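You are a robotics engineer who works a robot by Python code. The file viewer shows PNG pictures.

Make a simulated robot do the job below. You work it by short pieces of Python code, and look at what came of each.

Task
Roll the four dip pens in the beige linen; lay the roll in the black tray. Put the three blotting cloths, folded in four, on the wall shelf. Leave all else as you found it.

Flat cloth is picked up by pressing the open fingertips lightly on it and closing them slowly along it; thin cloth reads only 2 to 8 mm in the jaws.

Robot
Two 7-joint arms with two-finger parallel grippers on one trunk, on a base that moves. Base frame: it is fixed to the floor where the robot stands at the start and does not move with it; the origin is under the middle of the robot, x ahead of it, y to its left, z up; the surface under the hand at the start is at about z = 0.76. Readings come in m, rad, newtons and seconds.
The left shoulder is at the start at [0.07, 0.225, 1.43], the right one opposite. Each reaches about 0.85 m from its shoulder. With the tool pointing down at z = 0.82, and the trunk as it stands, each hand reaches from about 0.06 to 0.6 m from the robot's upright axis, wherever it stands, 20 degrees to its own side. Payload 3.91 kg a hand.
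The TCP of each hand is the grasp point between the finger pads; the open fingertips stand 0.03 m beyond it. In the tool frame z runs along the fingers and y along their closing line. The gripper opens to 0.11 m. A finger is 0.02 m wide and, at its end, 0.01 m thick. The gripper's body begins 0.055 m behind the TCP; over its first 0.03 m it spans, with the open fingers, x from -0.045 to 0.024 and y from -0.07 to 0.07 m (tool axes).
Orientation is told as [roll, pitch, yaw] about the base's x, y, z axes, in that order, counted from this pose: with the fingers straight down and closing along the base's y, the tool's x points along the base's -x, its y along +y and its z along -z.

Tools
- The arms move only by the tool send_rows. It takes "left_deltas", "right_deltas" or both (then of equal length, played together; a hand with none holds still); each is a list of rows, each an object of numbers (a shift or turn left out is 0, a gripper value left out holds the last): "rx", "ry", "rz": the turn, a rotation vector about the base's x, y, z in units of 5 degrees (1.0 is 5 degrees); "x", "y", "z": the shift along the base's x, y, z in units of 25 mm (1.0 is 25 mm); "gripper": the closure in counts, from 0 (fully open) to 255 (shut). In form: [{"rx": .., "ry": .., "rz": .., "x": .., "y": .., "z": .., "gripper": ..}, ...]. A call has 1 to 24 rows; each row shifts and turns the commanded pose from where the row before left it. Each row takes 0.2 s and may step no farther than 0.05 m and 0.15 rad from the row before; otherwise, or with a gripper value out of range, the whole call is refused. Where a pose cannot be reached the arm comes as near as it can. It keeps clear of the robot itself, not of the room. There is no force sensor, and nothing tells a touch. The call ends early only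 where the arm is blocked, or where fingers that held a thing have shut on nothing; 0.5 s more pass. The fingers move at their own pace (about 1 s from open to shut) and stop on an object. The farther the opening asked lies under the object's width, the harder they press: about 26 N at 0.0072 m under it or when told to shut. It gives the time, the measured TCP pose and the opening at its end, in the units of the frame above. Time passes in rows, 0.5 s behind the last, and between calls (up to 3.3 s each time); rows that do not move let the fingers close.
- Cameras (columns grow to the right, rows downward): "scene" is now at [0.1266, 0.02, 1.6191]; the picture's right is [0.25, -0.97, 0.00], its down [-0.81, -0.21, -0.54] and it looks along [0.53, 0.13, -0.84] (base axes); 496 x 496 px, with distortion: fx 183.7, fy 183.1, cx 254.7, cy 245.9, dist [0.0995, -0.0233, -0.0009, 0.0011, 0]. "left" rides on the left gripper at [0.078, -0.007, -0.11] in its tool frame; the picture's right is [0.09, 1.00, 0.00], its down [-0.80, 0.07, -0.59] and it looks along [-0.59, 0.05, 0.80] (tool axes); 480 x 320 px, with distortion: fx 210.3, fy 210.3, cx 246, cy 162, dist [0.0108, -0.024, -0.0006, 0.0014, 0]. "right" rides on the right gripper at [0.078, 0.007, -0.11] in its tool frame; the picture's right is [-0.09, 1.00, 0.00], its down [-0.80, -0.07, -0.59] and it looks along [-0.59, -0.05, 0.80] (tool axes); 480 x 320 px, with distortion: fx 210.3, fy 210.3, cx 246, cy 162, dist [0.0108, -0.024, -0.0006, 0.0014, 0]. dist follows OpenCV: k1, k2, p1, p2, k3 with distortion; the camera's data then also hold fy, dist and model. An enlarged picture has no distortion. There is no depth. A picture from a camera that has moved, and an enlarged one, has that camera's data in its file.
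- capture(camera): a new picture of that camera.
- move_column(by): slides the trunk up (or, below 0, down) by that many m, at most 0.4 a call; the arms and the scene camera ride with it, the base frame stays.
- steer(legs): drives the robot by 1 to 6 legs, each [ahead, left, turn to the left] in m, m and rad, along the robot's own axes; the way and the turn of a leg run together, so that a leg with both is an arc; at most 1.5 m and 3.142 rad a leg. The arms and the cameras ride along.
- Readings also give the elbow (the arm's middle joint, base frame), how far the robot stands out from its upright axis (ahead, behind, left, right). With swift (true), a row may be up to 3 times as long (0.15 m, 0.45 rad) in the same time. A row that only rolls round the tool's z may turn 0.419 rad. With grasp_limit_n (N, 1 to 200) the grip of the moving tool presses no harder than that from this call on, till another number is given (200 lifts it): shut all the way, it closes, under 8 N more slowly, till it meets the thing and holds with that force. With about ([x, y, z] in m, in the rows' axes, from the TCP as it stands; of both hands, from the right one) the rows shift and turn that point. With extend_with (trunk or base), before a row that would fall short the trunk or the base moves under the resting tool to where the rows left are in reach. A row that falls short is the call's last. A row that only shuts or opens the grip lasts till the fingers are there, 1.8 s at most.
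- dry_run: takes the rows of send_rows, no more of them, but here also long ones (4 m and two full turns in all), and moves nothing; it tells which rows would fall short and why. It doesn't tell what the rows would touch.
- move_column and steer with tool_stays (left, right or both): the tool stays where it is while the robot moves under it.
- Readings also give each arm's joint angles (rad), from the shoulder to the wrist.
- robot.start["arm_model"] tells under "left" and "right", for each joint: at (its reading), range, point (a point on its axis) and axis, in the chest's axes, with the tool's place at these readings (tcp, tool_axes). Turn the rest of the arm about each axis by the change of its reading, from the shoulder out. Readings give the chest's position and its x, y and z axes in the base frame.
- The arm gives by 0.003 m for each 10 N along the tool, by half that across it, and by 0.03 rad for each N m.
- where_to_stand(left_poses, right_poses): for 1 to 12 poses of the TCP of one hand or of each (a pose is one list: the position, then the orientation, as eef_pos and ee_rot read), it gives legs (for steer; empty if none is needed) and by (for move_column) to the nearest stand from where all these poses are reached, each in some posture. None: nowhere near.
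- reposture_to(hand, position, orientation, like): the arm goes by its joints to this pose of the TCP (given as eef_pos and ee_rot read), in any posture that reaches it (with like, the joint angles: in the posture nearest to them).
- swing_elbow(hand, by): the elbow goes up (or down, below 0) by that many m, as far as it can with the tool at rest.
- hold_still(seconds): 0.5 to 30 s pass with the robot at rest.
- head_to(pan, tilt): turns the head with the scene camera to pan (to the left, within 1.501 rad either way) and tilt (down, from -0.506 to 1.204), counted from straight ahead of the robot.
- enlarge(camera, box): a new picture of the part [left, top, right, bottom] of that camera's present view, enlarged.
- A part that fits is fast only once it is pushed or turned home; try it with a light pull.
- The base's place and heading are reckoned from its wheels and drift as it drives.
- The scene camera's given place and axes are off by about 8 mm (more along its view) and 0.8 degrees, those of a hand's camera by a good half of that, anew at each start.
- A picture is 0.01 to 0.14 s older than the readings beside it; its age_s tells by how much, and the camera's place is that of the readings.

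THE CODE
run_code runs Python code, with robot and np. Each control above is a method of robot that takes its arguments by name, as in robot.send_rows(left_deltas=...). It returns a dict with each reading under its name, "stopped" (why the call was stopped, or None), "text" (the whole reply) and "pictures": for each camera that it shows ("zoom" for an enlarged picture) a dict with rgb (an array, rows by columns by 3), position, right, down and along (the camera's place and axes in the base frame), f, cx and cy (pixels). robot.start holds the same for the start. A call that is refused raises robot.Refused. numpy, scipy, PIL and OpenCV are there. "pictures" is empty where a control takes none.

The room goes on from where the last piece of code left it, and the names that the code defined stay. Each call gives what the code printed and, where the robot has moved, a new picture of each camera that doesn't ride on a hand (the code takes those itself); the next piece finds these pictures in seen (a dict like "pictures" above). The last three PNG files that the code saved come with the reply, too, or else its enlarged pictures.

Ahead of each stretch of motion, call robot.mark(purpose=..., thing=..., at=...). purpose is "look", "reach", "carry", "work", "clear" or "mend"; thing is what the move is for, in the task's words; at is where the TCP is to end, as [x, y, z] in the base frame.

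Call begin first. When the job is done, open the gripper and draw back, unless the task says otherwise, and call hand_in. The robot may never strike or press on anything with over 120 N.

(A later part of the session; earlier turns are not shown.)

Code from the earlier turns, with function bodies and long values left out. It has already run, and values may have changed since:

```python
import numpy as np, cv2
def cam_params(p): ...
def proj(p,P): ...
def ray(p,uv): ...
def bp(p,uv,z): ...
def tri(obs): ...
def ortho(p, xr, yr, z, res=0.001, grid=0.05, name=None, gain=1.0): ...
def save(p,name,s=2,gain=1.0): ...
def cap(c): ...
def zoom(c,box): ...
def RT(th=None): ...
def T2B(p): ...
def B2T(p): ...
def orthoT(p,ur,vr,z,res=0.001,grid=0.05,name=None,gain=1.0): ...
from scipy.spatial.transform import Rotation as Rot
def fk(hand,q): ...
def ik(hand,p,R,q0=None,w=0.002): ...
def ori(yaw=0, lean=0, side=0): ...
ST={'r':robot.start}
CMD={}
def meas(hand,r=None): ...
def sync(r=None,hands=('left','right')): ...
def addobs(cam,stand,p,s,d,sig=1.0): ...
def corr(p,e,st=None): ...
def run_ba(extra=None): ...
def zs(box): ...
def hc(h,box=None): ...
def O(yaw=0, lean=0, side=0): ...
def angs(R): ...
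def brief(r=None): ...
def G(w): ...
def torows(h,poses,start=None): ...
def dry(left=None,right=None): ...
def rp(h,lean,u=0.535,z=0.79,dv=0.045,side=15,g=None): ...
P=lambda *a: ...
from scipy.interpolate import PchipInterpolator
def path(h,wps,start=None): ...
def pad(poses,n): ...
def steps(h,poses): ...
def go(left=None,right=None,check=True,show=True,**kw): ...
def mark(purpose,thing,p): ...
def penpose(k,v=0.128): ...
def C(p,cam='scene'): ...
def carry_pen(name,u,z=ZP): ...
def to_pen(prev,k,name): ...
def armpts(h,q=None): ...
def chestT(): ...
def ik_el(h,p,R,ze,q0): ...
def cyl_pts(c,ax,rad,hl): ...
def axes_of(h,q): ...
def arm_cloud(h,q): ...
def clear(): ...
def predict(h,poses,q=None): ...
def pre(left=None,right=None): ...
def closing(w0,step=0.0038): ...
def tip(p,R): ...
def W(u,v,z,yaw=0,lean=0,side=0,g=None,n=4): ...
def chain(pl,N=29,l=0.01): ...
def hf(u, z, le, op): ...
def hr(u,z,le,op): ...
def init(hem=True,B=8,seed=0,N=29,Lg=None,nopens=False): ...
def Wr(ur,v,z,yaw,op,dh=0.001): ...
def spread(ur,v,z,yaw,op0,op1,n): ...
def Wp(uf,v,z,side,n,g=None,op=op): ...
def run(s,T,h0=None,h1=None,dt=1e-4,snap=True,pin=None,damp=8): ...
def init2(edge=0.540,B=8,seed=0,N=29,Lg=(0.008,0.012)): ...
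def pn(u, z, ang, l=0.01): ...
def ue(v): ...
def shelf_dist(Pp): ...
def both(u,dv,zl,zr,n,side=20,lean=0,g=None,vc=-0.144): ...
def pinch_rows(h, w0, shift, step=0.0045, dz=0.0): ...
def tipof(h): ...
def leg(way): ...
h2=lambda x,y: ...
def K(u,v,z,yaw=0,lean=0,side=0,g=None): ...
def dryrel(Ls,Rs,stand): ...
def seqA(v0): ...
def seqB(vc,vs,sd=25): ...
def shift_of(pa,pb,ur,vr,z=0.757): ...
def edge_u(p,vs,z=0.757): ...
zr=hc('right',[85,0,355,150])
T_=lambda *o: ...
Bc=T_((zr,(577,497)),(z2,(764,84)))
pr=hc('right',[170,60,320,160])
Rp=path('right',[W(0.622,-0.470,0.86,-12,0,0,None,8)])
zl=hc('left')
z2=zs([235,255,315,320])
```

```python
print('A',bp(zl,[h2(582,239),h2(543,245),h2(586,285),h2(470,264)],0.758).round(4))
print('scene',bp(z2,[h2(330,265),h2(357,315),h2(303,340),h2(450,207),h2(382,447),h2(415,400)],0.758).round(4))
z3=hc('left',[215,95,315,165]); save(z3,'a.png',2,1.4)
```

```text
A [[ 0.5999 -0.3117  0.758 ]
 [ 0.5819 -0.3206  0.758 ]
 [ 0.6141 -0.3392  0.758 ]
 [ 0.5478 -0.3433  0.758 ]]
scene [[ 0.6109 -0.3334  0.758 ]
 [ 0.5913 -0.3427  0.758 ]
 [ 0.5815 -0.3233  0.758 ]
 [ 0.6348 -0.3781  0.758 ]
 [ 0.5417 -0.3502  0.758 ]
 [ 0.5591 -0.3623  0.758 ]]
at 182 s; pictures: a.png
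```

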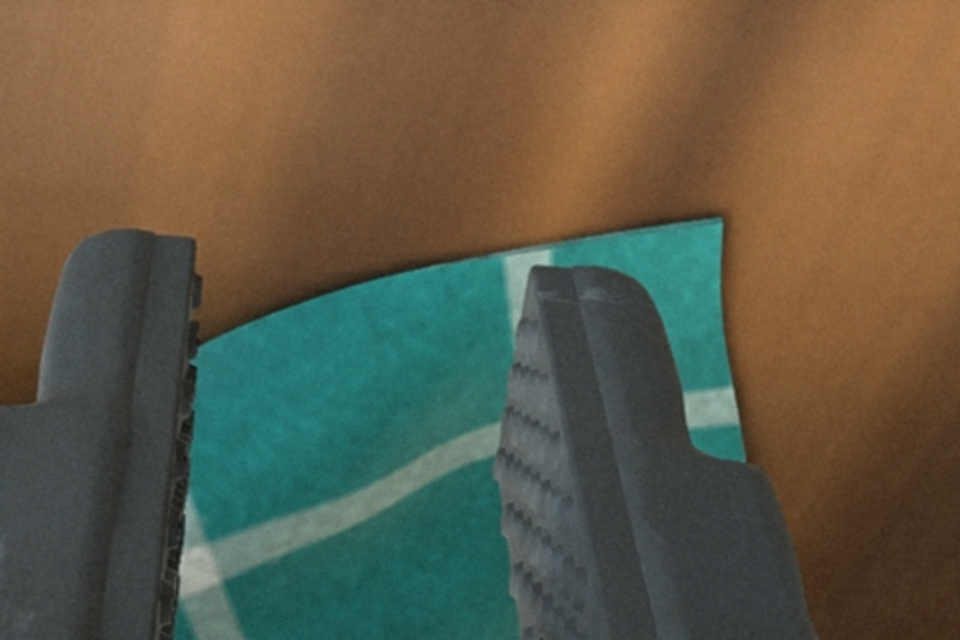

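```python
def OB(yaw,tilt): return Rot.from_euler('z',yaw,degrees=True).as_matrix()@O(0,tilt,0)
def WB(u,v,z,yaw,tilt,g=None,n=4):
    R=OB(yaw,tilt); return (tip((u,v,z),R),R,g,n)
def ztouch(h,tilt): 
    t=np.radians(tilt); return 0.758+(0.0035 if h=='left' else 0.0026)*np.cos(t)+0.01*abs(np.sin(t))
cl=[None]+closing(0.026)+[None]
Lp=path('left',[WB(0.592,-0.337,0.773,-108,10,None,5),WB(0.592,-0.337,ztouch('left',10)-0.002,-108,10,None,2),(None,None,cl,len(cl))])
pre(Lp,None)
mark('reach','teal blotting cloth',Lp[-1][0])
go(Lp,None)
pl=hc('left',[170,60,320,160]); save(pl,'a.png',2,1.3)
z2=zs([235,255,315,320]); save(z2,'c.png',2,1.3)
```

```text
left min shelf 0.057 maxerr 0.0 qend [ 0.71 -0.06 -0.92  0.71 -1.06 -0.79 -0.12] min j6 -1.06
every row is in reach
left p [ 0.595  -0.3328  0.7931] ori [-108.5   -3.3   -9.5] open 0.0 err [ 1.4 -0.7  2.4] q [ 0.72 -0.07 -0.92  0.7  -1.07 -0.79 -0.12]
right p [ 0.6221 -0.4692  0.8894] ori [-12.1  -0.    0. ] open 0.0021 err [ 0.1  0.8 -0.6] q [ 0.21 -0.06  0.06  1.5  -0.52 -1.72  0.68]
t 185.8 stopped None chest [ 0.1214 -0.2806  1.3408]
at 186 s; pictures: scene, a.png, c.png
```

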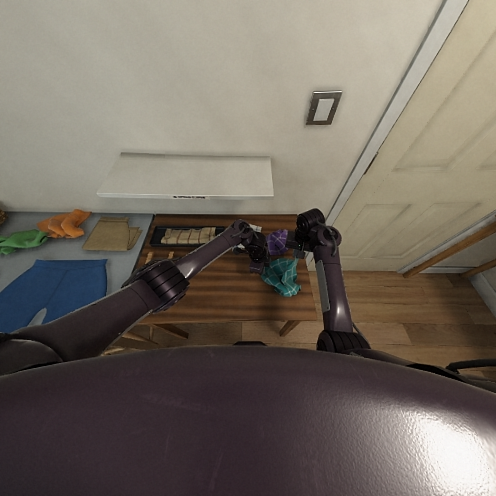

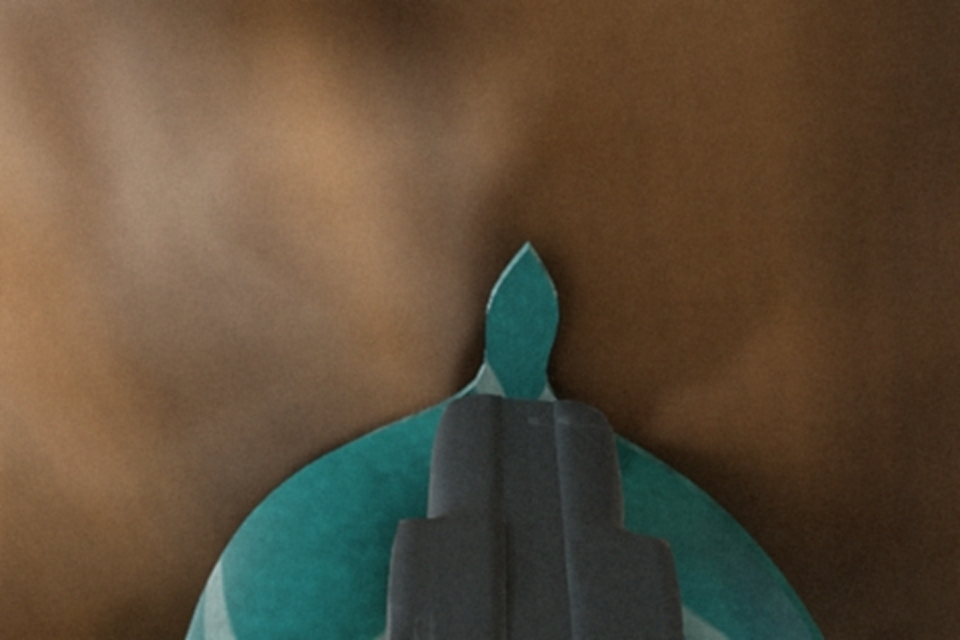

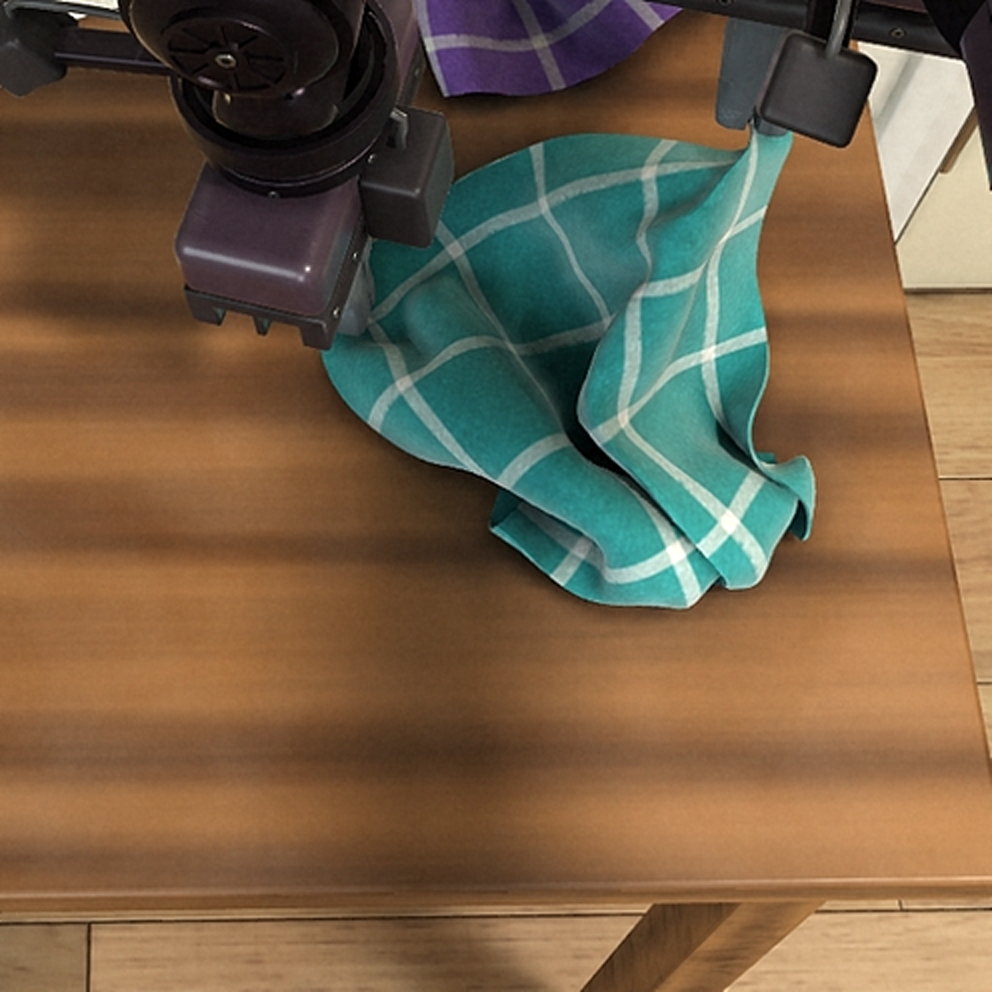

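```python
Lp=path('left',[WB(0.592,-0.335,0.782,-108,10,None,3)])
mark('work','teal blotting cloth',Lp[-1][0])
go(Lp,None)
pl=hc('left',[170,60,320,160]); save(pl,'a.png',2,1.3)
z2=zs([235,255,315,320]); save(z2,'c.png',2,1.3)
```

```text
left p [ 0.5944 -0.3299  0.8116] ori [-108.4   -3.5   -9.4] open 0.0 err [0.8 0.1 0.1] q [ 0.71 -0.04 -0.89  0.78 -1.15 -0.83 -0.04]
right p [ 0.6225 -0.4691  0.8893] ori [-12.1  -0.    0. ] open 0.0021 err [ 0.5  0.9 -0.7] q [ 0.21 -0.06  0.06  1.5  -0.52 -1.72  0.68]
t 186.9 stopped None chest [ 0.1224 -0.2806  1.3407]
at 187 s; pictures: scene, a.png, c.png
```

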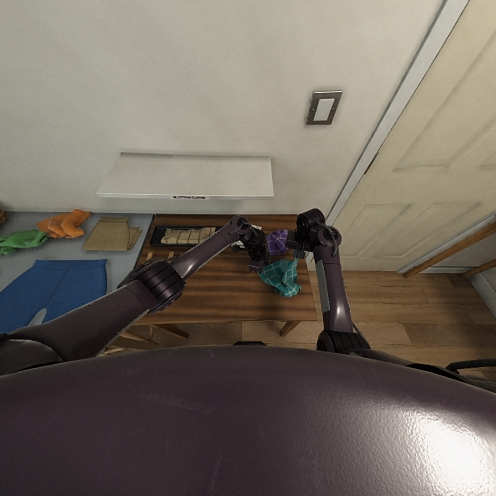

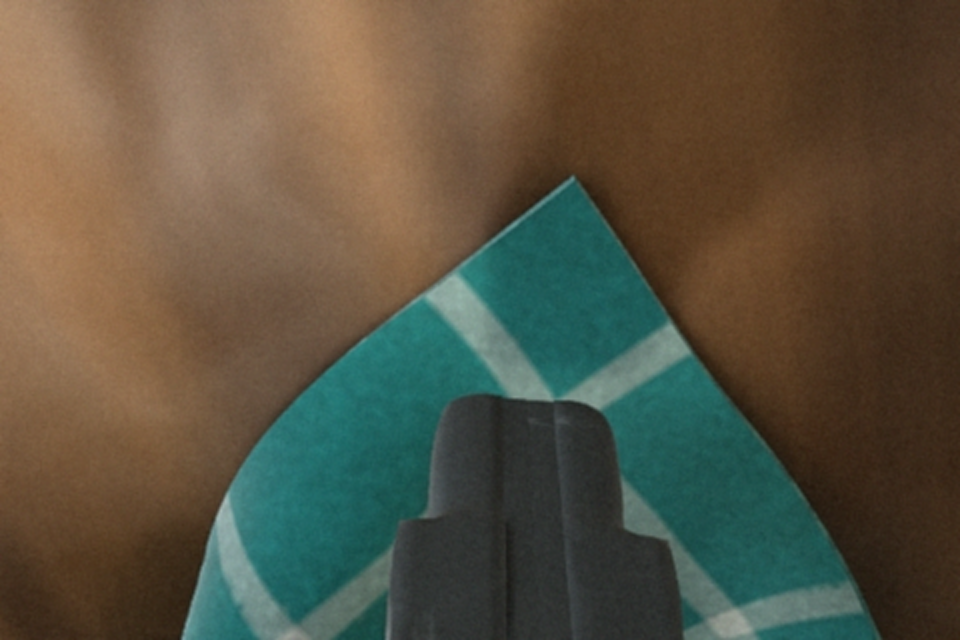

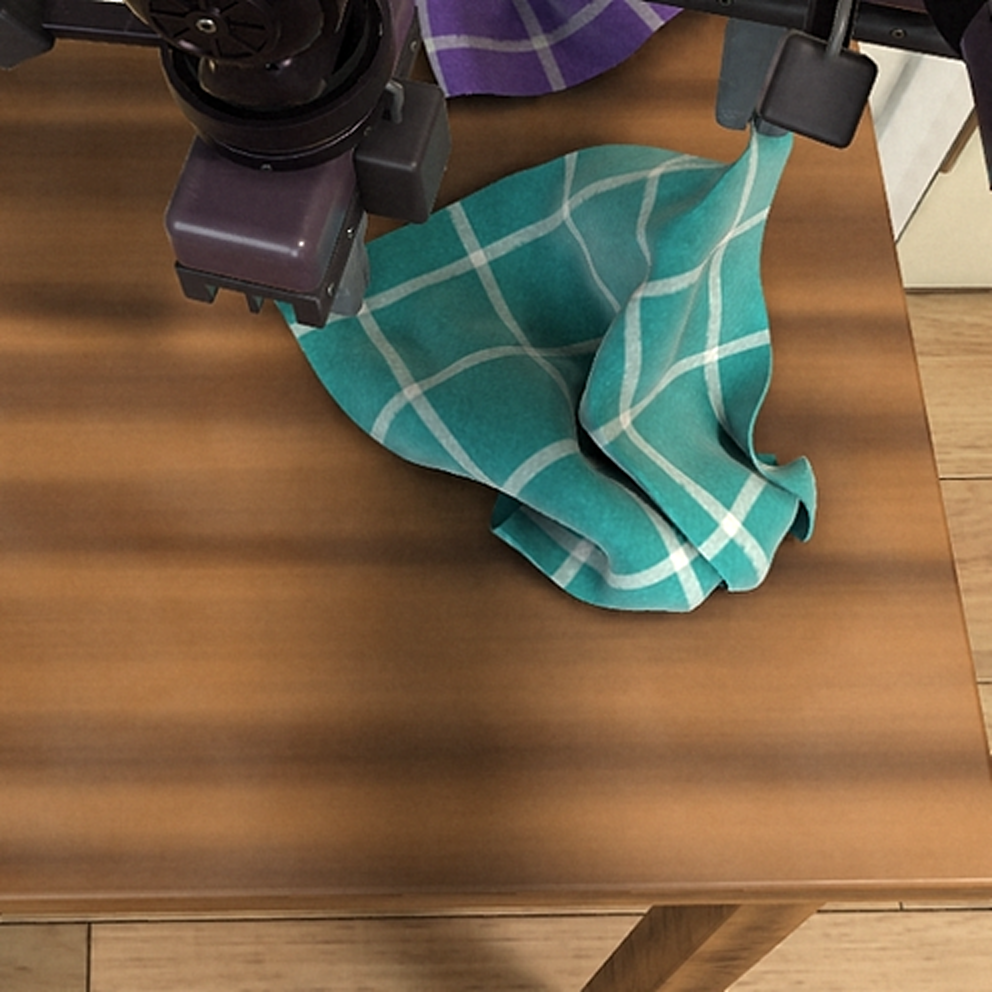

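```python
pts=bp(pl,[h2(574,178),h2(440,285),h2(680,337),h2(555,405)],0.758); print(pts.round(4))
def corner(c,a,b,d=0.026):
    e1_=(a-c)[:2]/np.linalg.norm((a-c)[:2]); e2_=(b-c)[:2]/np.linalg.norm((b-c)[:2]); m=(e1_+e2_)/np.linalg.norm(e1_+e2_)
    return c[:2]+d*m, np.degrees(np.arctan2(m[1],m[0]))
c0,yw=corner(*pts[:3],d=0.027); print(c0,yw)
cl=[None]+closing(0.029)+[None]
Lp=path('left',[WB(c0[0]-0.001,c0[1],0.775,yw,0,G(0.029),4),WB(c0[0]-0.001,c0[1],ztouch('left',0)-0.0022,yw,0,None,3),(None,None,cl,len(cl))])
pre(Lp,None)
mark('mend','teal blotting cloth',Lp[-1][0])
go(Lp,None)
pl=hc('left',[170,60,320,160]); save(pl,'a.png',2,1.3)
z2=zs([235,255,315,320]); save(z2,'c.png',2,1.3)
```

```text
[[ 0.6041 -0.3113  0.758 ]
 [ 0.585  -0.3216  0.758 ]
 [ 0.6134 -0.3358  0.758 ]
 [ 0.5955 -0.3428  0.758 ]]
[ 0.5947 -0.3366] -110.43187794671148
left min shelf 0.055 maxerr 0.0 qend [ 0.75 -0.14 -1.01  0.64 -1.03 -0.91 -0.09] min j6 -0.95
every row is in reach
left p [ 0.5953 -0.3374  0.792 ] ori [-110.6    0.    -0.2] open 0.0018 err [ 1.7 -0.8  2.7] q [ 0.76 -0.14 -1.01  0.64 -1.03 -0.91 -0.1 ]
right p [ 0.6222 -0.4693  0.8895] ori [-12.1  -0.    0. ] open 0.0021 err [ 0.2  0.7 -0.5] q [ 0.21 -0.06  0.06  1.5  -0.52 -1.72  0.68]
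t 190.8 stopped None chest [ 0.1213 -0.2807  1.3408]
at 191 s; pictures: scene, a.png, c.png
```

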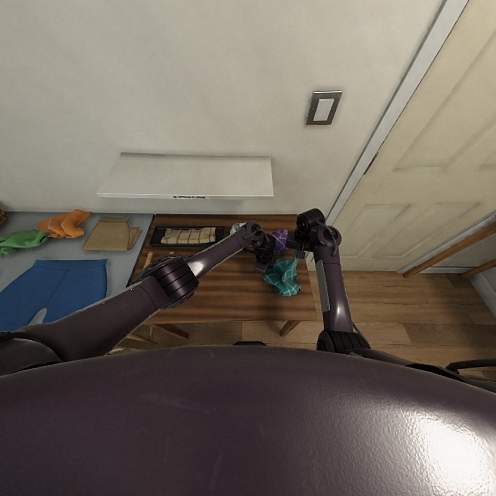

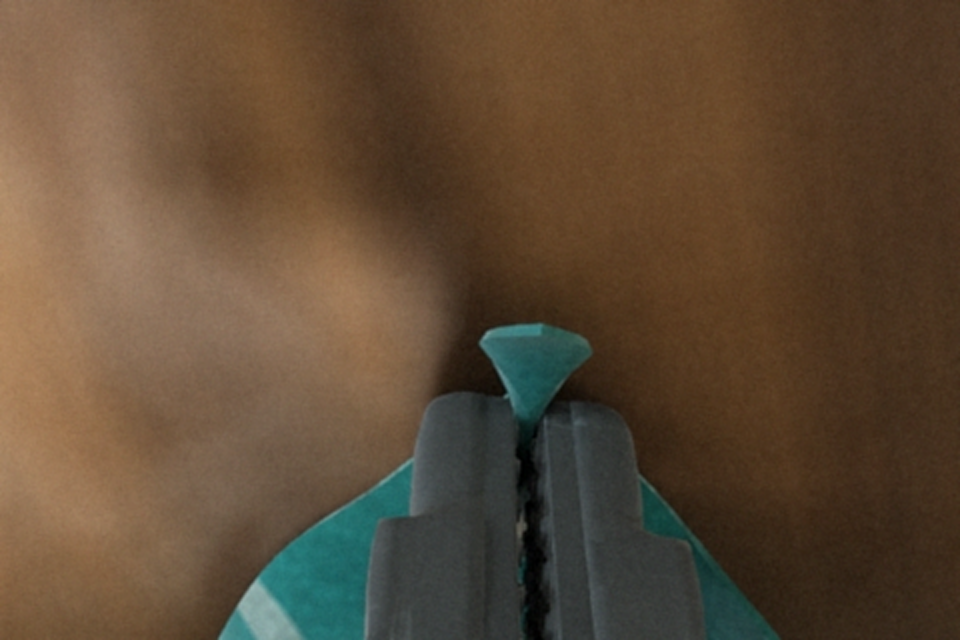

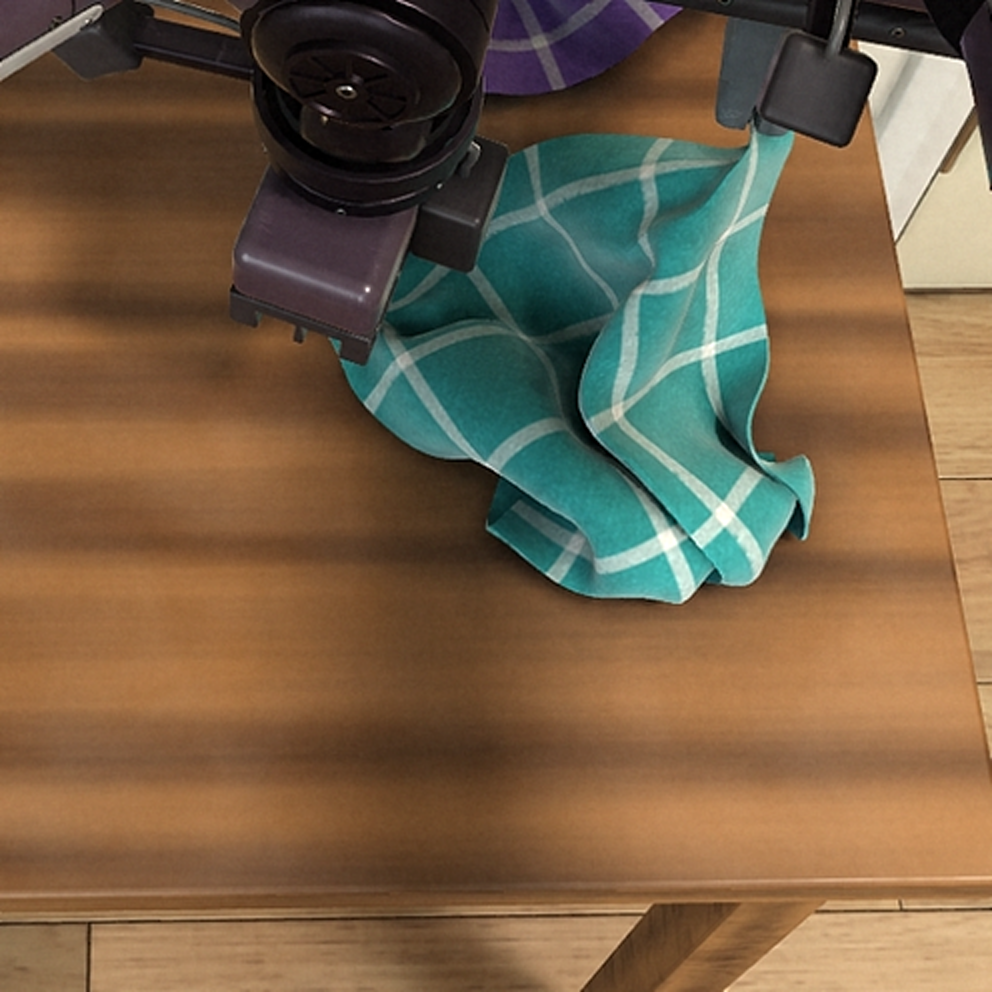

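```python
def pair(keys,yl,yr):
    # keys: (cu,cv,zL,zR,phi,D,yawL,yawR,leanL,sideL,leanR,sideR,n); first key = now. Returns dense rows.
    ts=np.r_[0,np.cumsum([k[-1] for k in keys[1:]])]; A_=np.array([k[:-1] for k in keys],float)
    f=PchipInterpolator(np.r_[-1,ts,ts[-1]+1],np.r_[A_[:1],A_,A_[-1:]])
    Ls=[];Rs=[]
    for t in range(1,ts[-1]+1):
        cu,cv,zl_,zr_,ph,D,a,b,lL,sL,lR,sR=f(t); e=np.array([np.cos(np.radians(ph)),np.sin(np.radians(ph))])*D/2
        Ls.append(K(cu-e[0],cv-e[1],zl_,a,lL,sL)); Rs.append(K(cu+e[0],cv+e[1],zr_,b,lR,sR))
    return Ls,Rs
def nowkey():
    a=tipof('left');b=tipof('right'); d=b-a
    al=angs(CMD['left'][1]);ar=angs(CMD['right'][1])
    return ((a[0]+b[0])/2,(a[1]+b[1])/2,a[2],b[2],np.degrees(np.arctan2(d[1],d[0])),np.hypot(d[0],d[1]),al[0],ar[0],al[1],al[2],ar[1],ar[2],0)
k0=nowkey(); print(np.round(k0,3))
Lp,Rp=pair([k0,(0.555,-0.345,0.90,0.925,-58,0.165,-100,-5,0,0,0,0,7),(0.478,-0.20,1.0,1.0,0,0.172,-45,45,0,-5,0,5,12)],0,0)
print(steps('left',Lp),steps('right',Rp)); pre(Lp,Rp)
```

```text
[   0.608   -0.403    0.759    0.86   -78.003    0.136 -110.4    -12.
   -0.       0.      -0.       0.       0.   ]
(np.float64(0.033356851598956495), np.float64(0.11185364657941525)) (np.float64(0.025535032346796462), np.float64(0.10325971324052392))
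left min shelf 0.065 maxerr 0.0061 qend [-0.39  0.13 -0.5   2.48 -0.   -1.98 -0.27] min j6 -1.98
right min shelf 0.09 maxerr 0.0017 qend [ 0.31 -0.3  -0.58  1.62 -0.   -1.98 -0.15] min j6 -1.98
right hand would fall short: row 7, 8, 9, 10, 11, 12, 13, 14, 15, 16, 17, 18, 19 (row 7: the arm would meet the robot's body; short by 0.014 m and 0.017 rad; the last pose is in reach with the trunk moved by -0.1 m; with extend_with the robot looks for a place from which the rows are in reach)
at 191 s; pictures: scene
```

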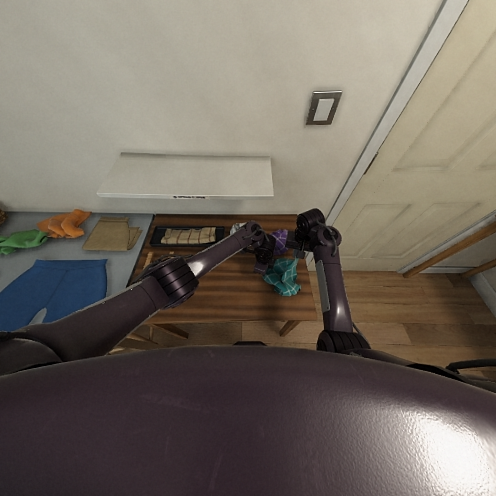

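```python
def pair(keys):
    # keys: (cu,cv,zL,zR,phi,D,yawL,yawR,tiltL,tiltR,n); tilt about each tool's closing line
    ts=np.r_[0,np.cumsum([k[-1] for k in keys[1:]])]; A_=np.array([k[:-1] for k in keys],float)
    f=PchipInterpolator(np.r_[-1,ts,ts[-1]+1],np.r_[A_[:1],A_,A_[-1:]])
    Ls=[];Rs=[]
    for t in range(1,ts[-1]+1):
        cu,cv,zl_,zr_,ph,D,a,b,tL_,tR_=f(t); e=np.array([np.cos(np.radians(ph)),np.sin(np.radians(ph))])*D/2
        Ls.append(WB(cu-e[0],cv-e[1],zl_,a,tL_)[:3]); Rs.append(WB(cu+e[0],cv+e[1],zr_,b,tR_)[:3])
    return Ls,Rs
k0=(0.608,-0.403,0.7593,0.86,-78,0.136,-110.4,-12,0,0,0)
for ch,tl_,tr_ in [(1.34,25,25),(1.34,35,30),(1.39,20,25),(1.44,12,20)]:
    for v0 in (-0.20,-0.25):
        dz=ch-1.3408
        kk=list(k0); kk[2]+=dz; kk[3]+=dz
        Lp,Rp=pair([tuple(kk),(0.555,-0.355,0.90+dz/2,0.925+dz/2,-58,0.165,-100,-5,tl_/2,tr_*0.7,4),(0.478,v0,1.0,1.0,0,0.172,-45,45,tl_,tr_,8),(0.478,v0-0.15,0.87,0.87,0,0.18,-45,45,tl_/2,tr_/2,4),(0.478,v0-0.04,0.768,0.768,0,0.18,-45,45,0,0,4)])
        print(ch,tl_,tr_,v0,dryrel(Lp,Rp,(0.1213,-0.2807,ch))[:330])
```

```text
1.34 25 25 -0.2 left hand would fall short: row 10, 11, 12 (row 10: joint 4 at its end (1 is at the shoulder); short by 0.005 m and 0.035 rad; another posture of the arm reaches the last pose; with extend_with the robot looks for a place from which the rows are in reach)
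right hand would fall short: row 11, 19 (row 11: the arm would meet the ro
1.34 25 25 -0.25 right hand would fall short: row 11, 19 (row 11: the arm would meet the robot's body; short by 0.016 m and 0.087 rad; the last pose is in reach with the trunk moved by -0.35 m; with extend_with the robot looks for a place from which the rows are in reach)
1.34 35 30 -0.2 left hand would fall short: row 10, 11, 12, 13 (row 10: joint 4, 5 at its end (1 is at the shoulder); short by 0.01 m and 0.07 rad; another posture of the arm reaches the last pose; with extend_with the robot looks for a place from which the rows are in reach)
right hand would fall short: row 12, 19 (row 12: the arm would meet t
1.34 35 30 -0.25 left hand would fall short: row 11, 12, 16, 17 (row 11: joint 4, 5 at its end (1 is at the shoulder); short by 0.008 m and 0.07 rad; another posture of the arm reaches the last pose; with extend_with the robot looks for a place from which the rows are in reach)
right hand would fall short: row 11, 16 (row 11: the arm would meet 
1.39 20 25 -0.2 every row is in reach
1.39 20 25 -0.25 left hand would fall short: row 15, 16, 17 (row 15: the arm would meet the other arm; short by 0.023 m and 0.017 rad; another posture of the arm reaches the last pose; with extend_with the robot looks for a place from which the rows are in reach)
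right hand would fall short: row 14, 15, 18 (row 14: the arm would meet the robot's
1.44 12 20 -0.2 right hand would fall short: row 20 (row 20: the arm would meet the robot's body; short by 0.013 m and 0.017 rad; the last pose is in reach with the trunk moved by -0.45 m; with extend_with the robot looks for a place from which the rows are in reach)
1.44 12 20 -0.25 every row is in reach
at 191 s; pictures: scene
```

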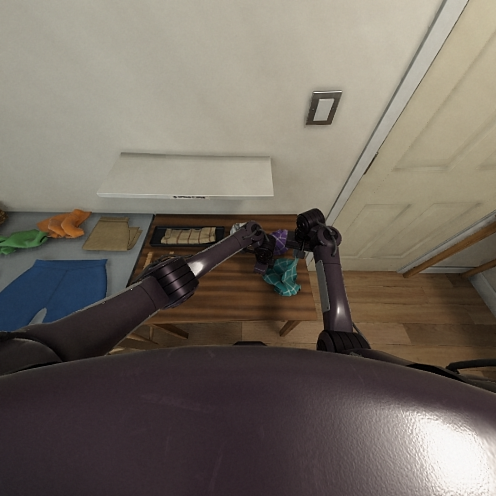

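```python
for ch,tl_,tr_,v0 in [(1.41,15,22,-0.215),(1.41,15,22,-0.23),(1.41,15,22,-0.20),(1.42,15,25,-0.22),(1.40,18,25,-0.21)]:
        dz=ch-1.3408
        kk=list(k0); kk[2]+=dz; kk[3]+=dz
        Lp,Rp=pair([tuple(kk),(0.555,-0.355,0.90+dz/2,0.925+dz/2,-58,0.165,-100,-5,tl_/2,tr_*0.7,5),(0.476,v0,0.99,0.99,0,0.176,-45,45,tl_,tr_,9),(0.476,v0-0.145,0.865,0.865,0,0.18,-45,45,8,12,5),(0.476,v0-0.045,0.768,0.768,0,0.18,-45,45,0,8,5)])
        print(ch,tl_,tr_,v0,dryrel(Lp,Rp,(0.1213,-0.2807,ch))[:400])
d=np.array([0,0,dz])
for h,ps_ in (('left',Lp),('right',Rp)):
    o=predict(h,[(p-d,R,g) for p,R,g in ps_]); print(h); print(np.array([x[0] for x in o])[[4,9,13,16,18,21,23]].round(2))
```

```text
1.41 15 22 -0.215 every row is in reach
1.41 15 22 -0.23 every row is in reach
1.41 15 22 -0.2 every row is in reach
1.42 15 25 -0.22 every row is in reach
1.4 18 25 -0.21 every row is in reach
left
[[-0.01 -0.37 -0.06  1.62 -1.19 -1.8  -0.49]
 [-0.54 -0.29 -0.11  2.24 -0.91 -1.64 -0.29]
 [-0.66  0.04 -0.21  2.42 -0.81 -1.46  0.22]
 [-0.19  0.28 -0.78  2.06 -0.62 -1.48  0.67]
 [ 0.    0.17 -0.98  1.73 -0.52 -1.43  0.74]
 [-0.01  0.25 -0.92  1.58 -0.55 -1.3   0.69]
 [-0.02  0.3  -0.88  1.54 -0.57 -1.24  0.67]]
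right
[[-0.    0.12 -0.22  1.86 -0.52 -1.53  0.85]
 [ 0.06  0.06 -0.44  1.86 -0.68 -1.45  0.69]
 [ 0.1  -0.07 -0.49  1.77 -0.82 -1.42  0.54]
 [ 0.03 -0.02 -0.27  1.7  -0.94 -1.4   0.43]
 [ 0.07  0.09 -0.28  1.55 -0.89 -1.3   0.38]
 [ 0.24  0.08 -0.62  1.2  -0.56 -1.14  0.35]
 [ 0.31 -0.   -0.72  1.02 -0.45 -1.07  0.34]]
at 191 s; pictures: scene
```

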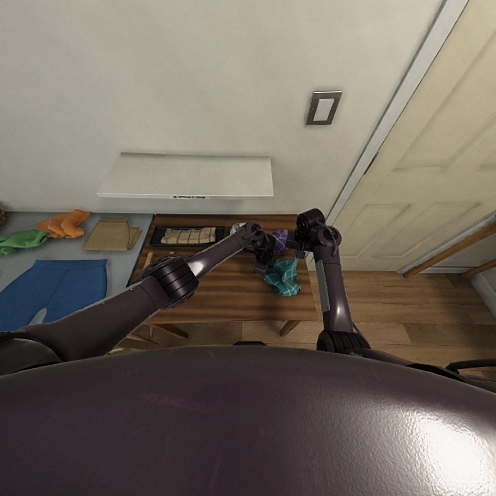

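```python
mark('work','teal blotting cloth',P(0.40,-0.21,1.02))
r=robot.move_column(by=0.07); sync(r); brief()
k0=list(nowkey()[:8])+[0,0,0]; print(np.round(k0,3))
Lp,Rp=pair([tuple(k0),(0.555,-0.355,0.935,0.96,-58,0.165,-100,-5,7,15,5),(0.486,-0.21,0.992,0.992,0,0.174,-45,45,15,22,10)])
print(steps('left',Lp),steps('right',Rp)); pre(Lp,Rp)
go(Lp,Rp)
pl=hc('left'); pr=hc('right'); ps=zs([190,240,310,360]); save(pl,'a.png',2,1.2); save(pr,'b.png',2,1.1); save(ps,'c.png',2,1.2)
```

```text
left p [ 0.5944 -0.3369  0.8583] ori [-110.5   -0.2   -0.2] open 0.0018 err [0. 0. 0.] q [ 0.75 -0.14 -1.02  0.63 -1.02 -0.9  -0.1 ]
right p [ 0.6225 -0.4696  0.9591] ori [-12.1  -0.    0. ] open 0.0021 err [0. 0. 0.] q [ 0.22 -0.07  0.08  1.49 -0.6  -1.72  0.74]
t 192.2 stopped None chest [ 0.1225 -0.281   1.4115]
[   0.608   -0.403    0.828    0.929  -77.984    0.136 -110.5    -12.1
    0.       0.       0.   ]
(np.float64(0.03864533005614668), np.float64(0.13357596323378781)) (np.float64(0.02841617098776343), np.float64(0.12304995238297604))
left min shelf 0.057 maxerr 0.0 qend [-0.59 -0.08 -0.16  2.34 -1.   -1.55  0.29] min j6 -1.82
right min shelf 0.111 maxerr 0.0 qend [ 0.15 -0.1  -0.48  1.68 -0.89 -1.45  0.59] min j6 -1.71
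every row is in reach
left p [ 0.3931 -0.204   1.0225] ori [-44.3  10.5 -10.4] open 0.0018 err [-0.4  0.5  1.5] q [ 1.    0.74 -1.61  2.32 -1.3  -0.76  2.2 ]
right p [ 0.5652 -0.2171  1.0207] ori [42.9 15.8 15.5] open 0.0021 err [0.1 0.8 0.9] q [ 0.14 -0.11 -0.46  1.68 -0.88 -1.45  0.57]
t 197.1 stopped None chest [ 0.1213 -0.2785  1.411 ]
at 197 s; pictures: scene, a.png, b.png, c.png
```

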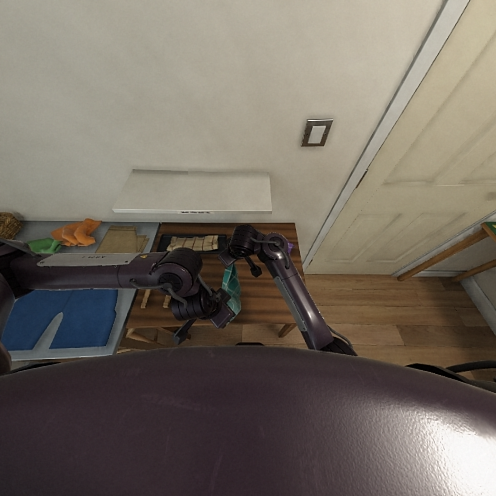

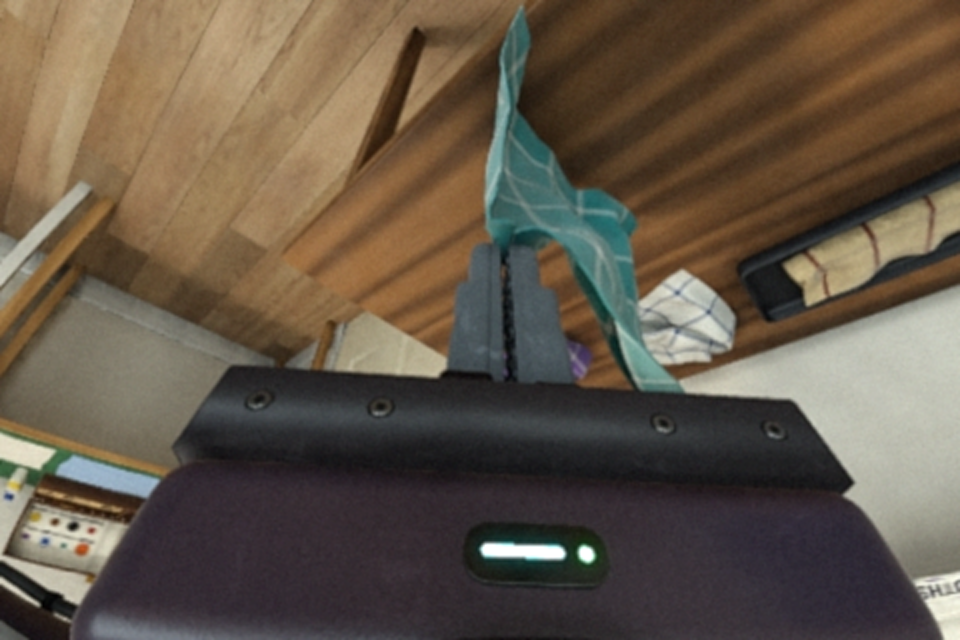

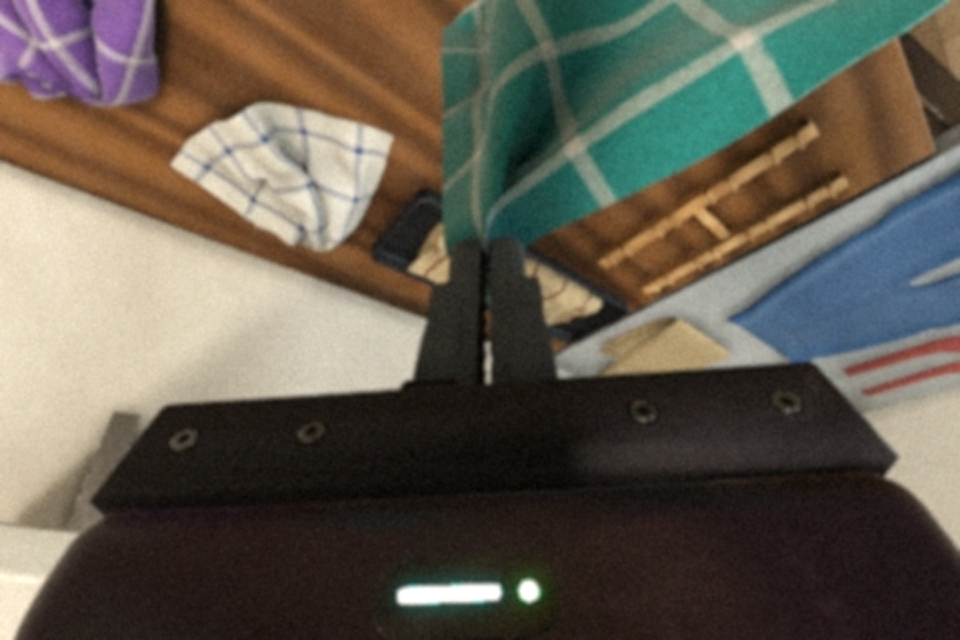

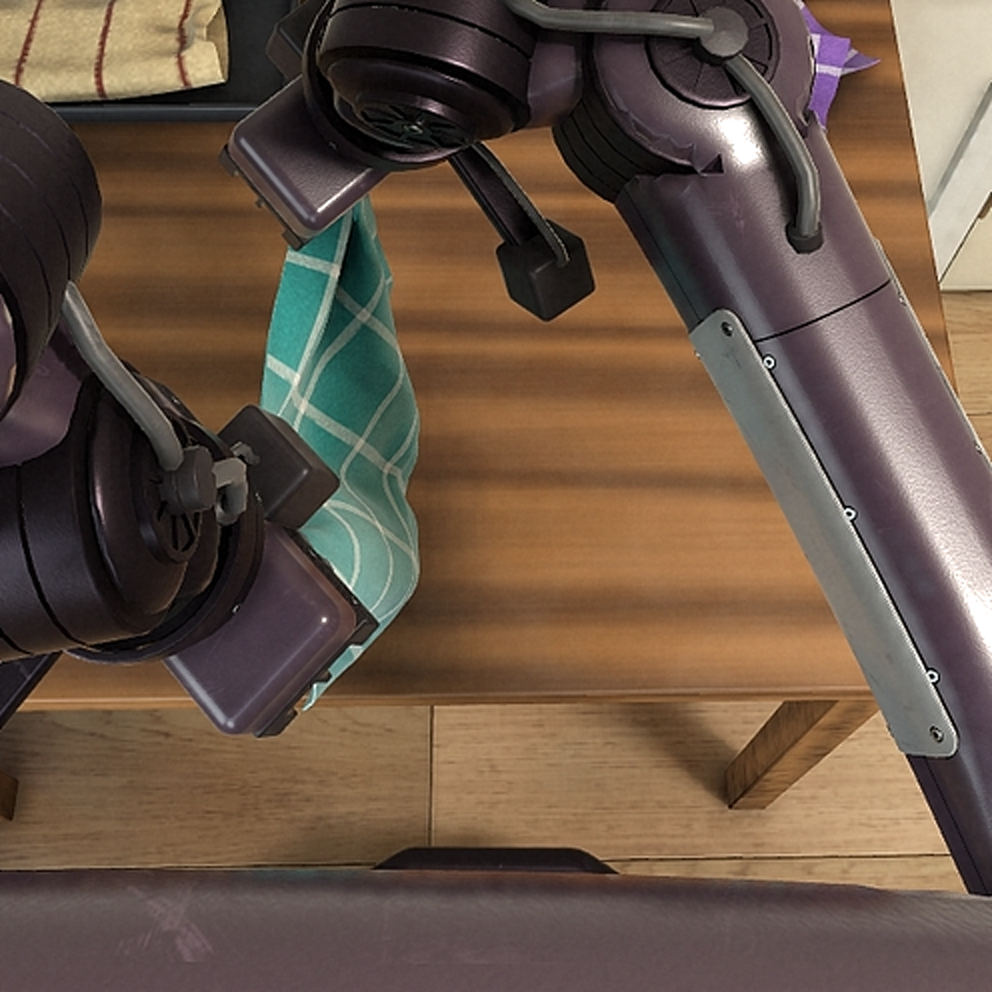

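```python
zl=hc('left',[170,0,400,200]); save(zl,'a.png',2,1.3)
z2=zs([210,260,255,335]); save(z2,'c.png',2,1.2)
print(T_((pl,(522,6)),(ps,(308,708))))
print('top edge lines',T_((pr,(608,203)),(ps,(288,256))),T_((pr,(778,108)),(ps,(267,364))))
print('cross',T_((pr,(573,148)),(ps,(335,272))),T_((pr,(742,40)),(ps,(297,385))))
print(tipof('left'),tipof('right'))
```

```text
(array([ 0.3906, -0.1884,  0.7467]), [0.0007330015704066165, 0.0007330015704065311])
top edge lines (array([ 0.5297, -0.1944,  0.9883]), [0.0004547155997717348, 0.00045471559977152033]) (array([ 0.4811, -0.1899,  0.9912]), [0.0013836226284161895, 0.0013836226284161988])
cross (array([ 0.5263, -0.2138,  0.9806]), [0.0007751875382290945, 0.0007751875382290346]) (array([ 0.4794, -0.1998,  0.9725]), [0.001626639873190325, 0.0016266398731903556])
[ 0.399 -0.21   0.992] [ 0.573 -0.21   0.992]
at 199 s; pictures: a.png, c.png
```

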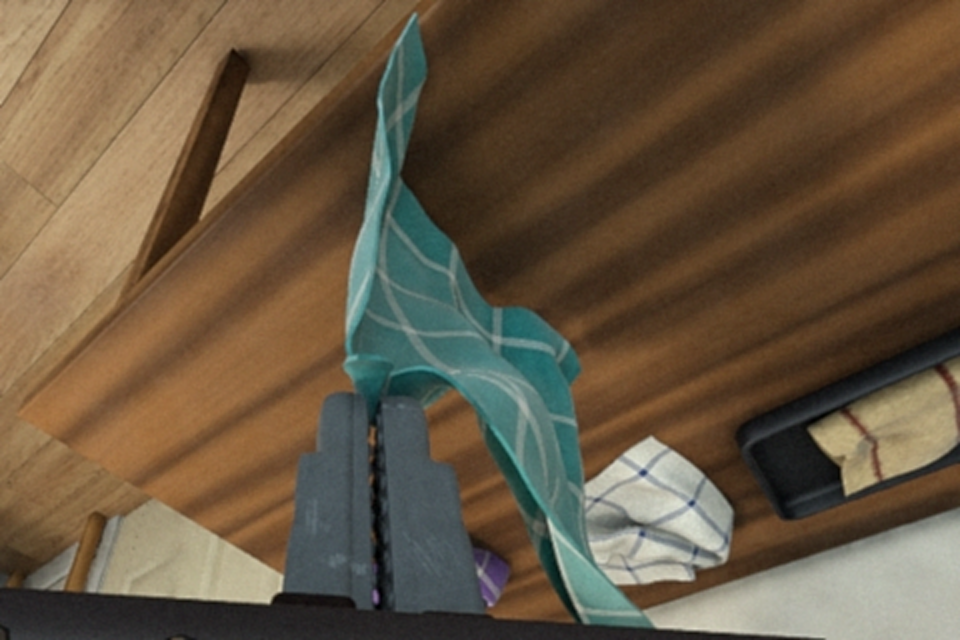

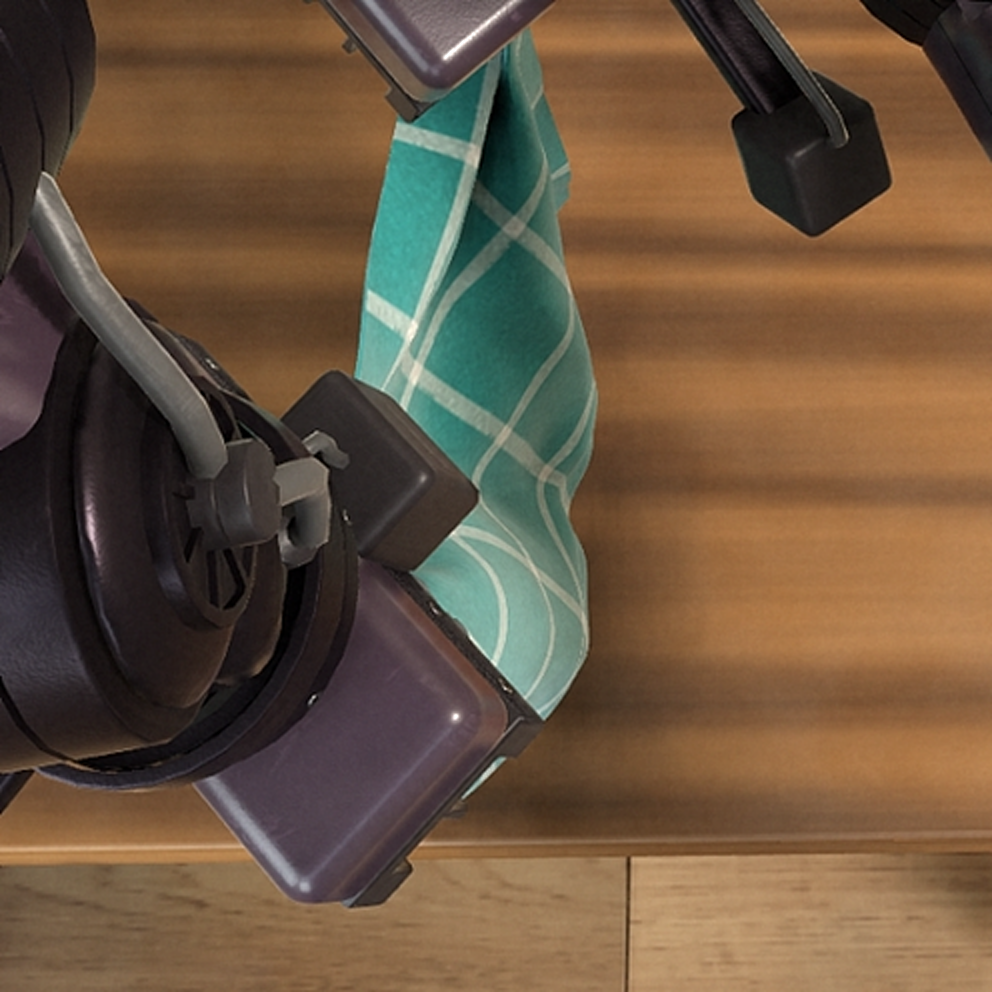

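```python
zr=hc('right',[180,0,340,130]); save(zr,'b.png',2,1.2)
for s in [(570,190),(562,205)]:
    print(s,T_((pr,(445,28)),(z2,s)),T_((zl,(580,372)),(z2,s)))
print(T_((pr,(445,28)),(zl,(580,372))))
print(bp(zl,[h2(416,14),h2(427,75),h2(400,175),h2(455,250),h2(495,308),h2(570,345),h2(580,372)],0.76).round(3))
print(bp(zl,[h2(416,14),h2(427,75),h2(400,175),h2(455,250),h2(495,308),h2(570,345),h2(580,372)],0.78).round(3))
print(bp(ps,[h2(308,708)],0.76),bp(ps,[h2(308,708)],0.78))
z3=zs([215,305,245,335]); save(z3,'c.png',2,1.2)
z4=hc('left',[230,0,310,80]); save(z4,'a.png',2,1.4)
```

```text
(570, 190) (array([ 0.5759, -0.2299,  0.8428]), [0.0007570918290298485, 0.0007570918290299196]) (array([ 0.6214, -0.218 ,  0.7485]), [0.005052440345556577, 0.005052440345556557])
(562, 205) (array([ 0.584 , -0.2246,  0.816 ]), [0.0009657942617258884, 0.0009657942617255296]) (array([ 0.6107, -0.2159,  0.7604]), [0.005598252601439287, 0.005598252601439345])
(array([ 0.6035, -0.2115,  0.7706]), [0.0029375811640297246, 0.002937581164029739])
[[ 0.391 -0.181  0.76 ]
 [ 0.413 -0.191  0.76 ]
 [ 0.44  -0.227  0.76 ]
 [ 0.492 -0.228  0.76 ]
 [ 0.539 -0.23   0.76 ]
 [ 0.592 -0.207  0.76 ]
 [ 0.615 -0.212  0.76 ]]
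[[ 0.386 -0.178  0.78 ]
 [ 0.407 -0.187  0.78 ]
 [ 0.433 -0.222  0.78 ]
 [ 0.482 -0.223  0.78 ]
 [ 0.526 -0.225  0.78 ]
 [ 0.576 -0.203  0.78 ]
 [ 0.598 -0.208  0.78 ]]
[[ 0.3877 -0.1902  0.76  ]] [[ 0.3844 -0.1925  0.78  ]]
at 199 s; pictures: b.png, c.png, a.png
```

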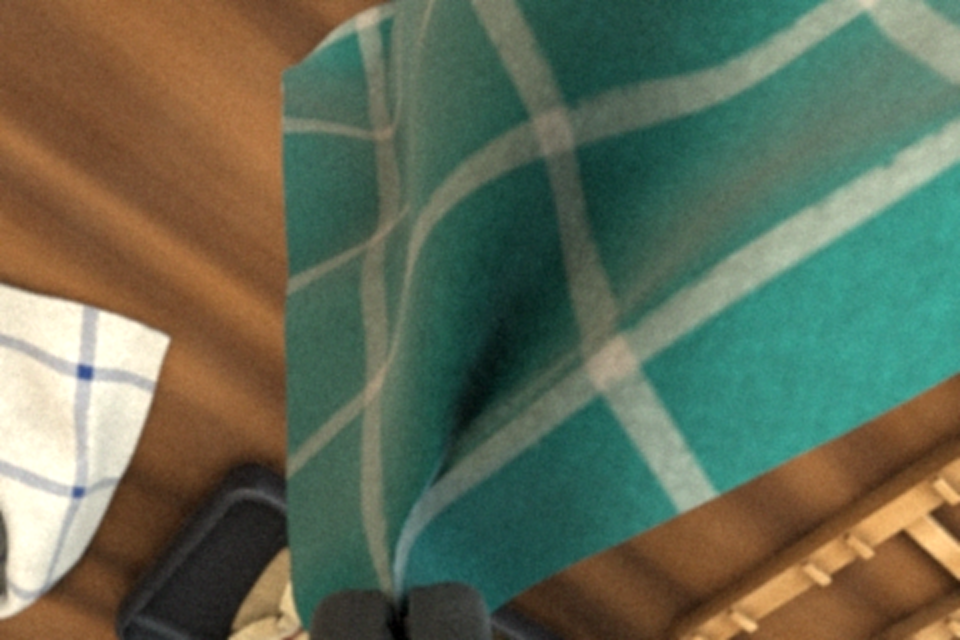

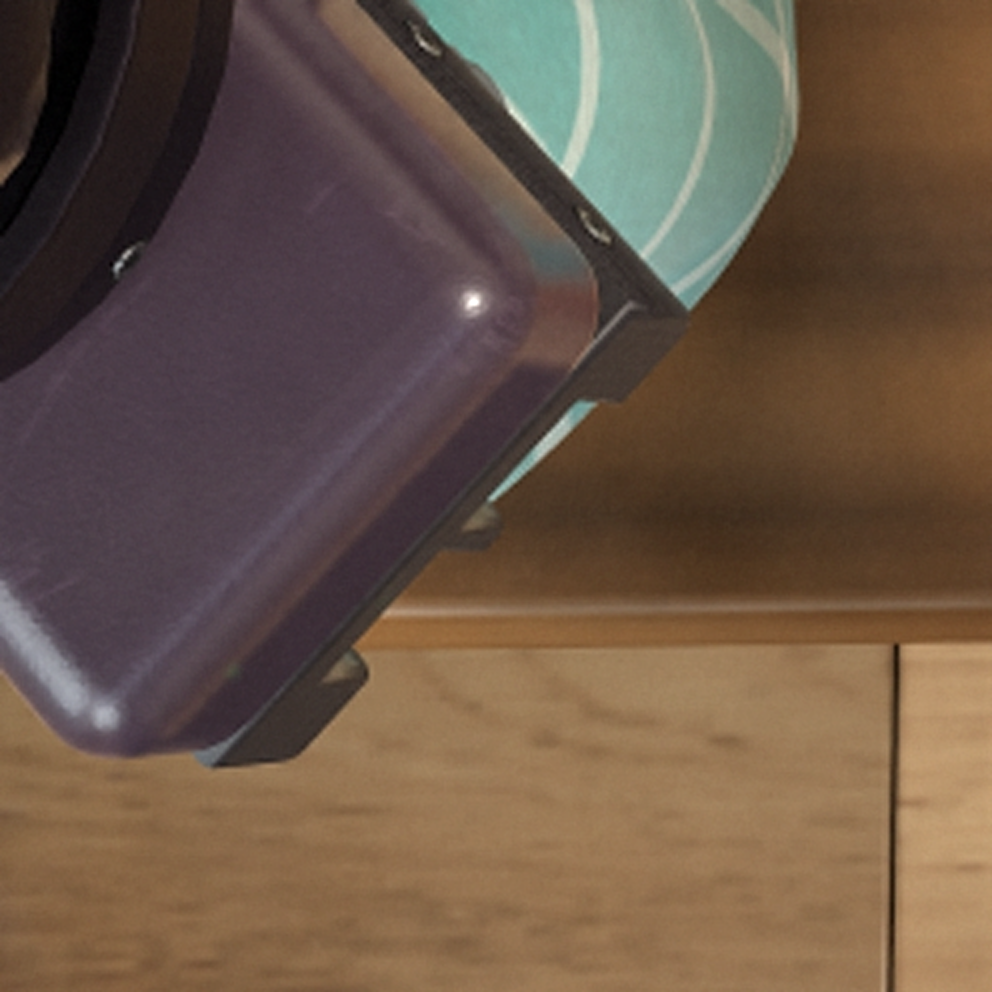

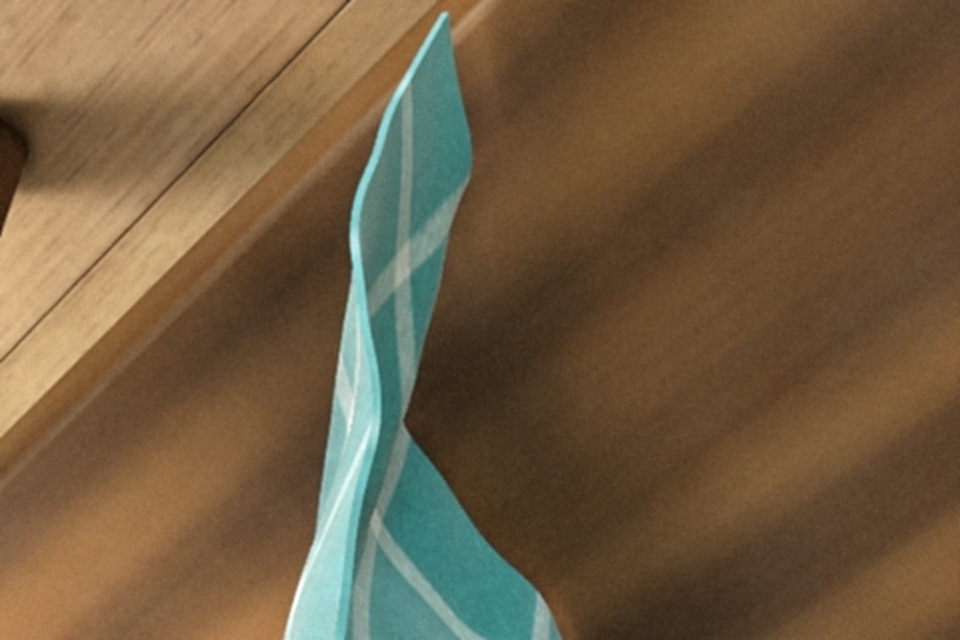

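```python
k0=(0.486,-0.21,0.992,0.992,0,0.174,-45,45,15,22,0)
k3=(0.483,-0.368,0.864,0.864,0,0.181,-45,45,8,14,5)
Lp,Rp=pair([k0,(0.483,-0.228,0.962,0.962,0,0.180,-45,45,14,21,3),(0.483,-0.30,0.915,0.915,0,0.181,-45,45,11,18,4),k3])
print(steps('left',Lp),steps('right',Rp)); pre(Lp,Rp)
mark('work','teal blotting cloth',Lp[-1][0])
go(Lp,Rp)
pl=hc('left'); pr=hc('right'); ps=zs([200,250,300,350]); save(pl,'a.png',2,1.2); save(pr,'b.png',2,1.1); save(ps,'c.png',2,1.2)
```

```text
(np.float64(0.02448745557073728), np.float64(0.014796455752622022)) (np.float64(0.023942293072970137), np.float64(0.018393354347127303))
left min shelf 0.242 maxerr 0.0 qend [ 0.82  0.09 -1.72  1.54 -1.15 -0.82  2.09] min j6 -0.85
right min shelf 0.126 maxerr 0.0 qend [ 0.1   0.18 -0.32  1.51 -0.91 -1.17  0.45] min j6 -1.44
every row is in reach
left p [ 0.3893 -0.3644  0.895 ] ori [-44.9   5.9  -5.7] open 0.0018 err [-0.3  0.7  1.3] q [ 0.82  0.1  -1.72  1.56 -1.15 -0.83  2.08]
right p [ 0.5677 -0.3717  0.8941] ori [44.2  9.9 10.1] open 0.0021 err [-0.7  1.5  1. ] q [ 0.1   0.19 -0.33  1.52 -0.92 -1.17  0.46]
t 202.1 stopped None chest [ 0.1213 -0.2807  1.4108]
at 202 s; pictures: scene, a.png, b.png, c.png
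```

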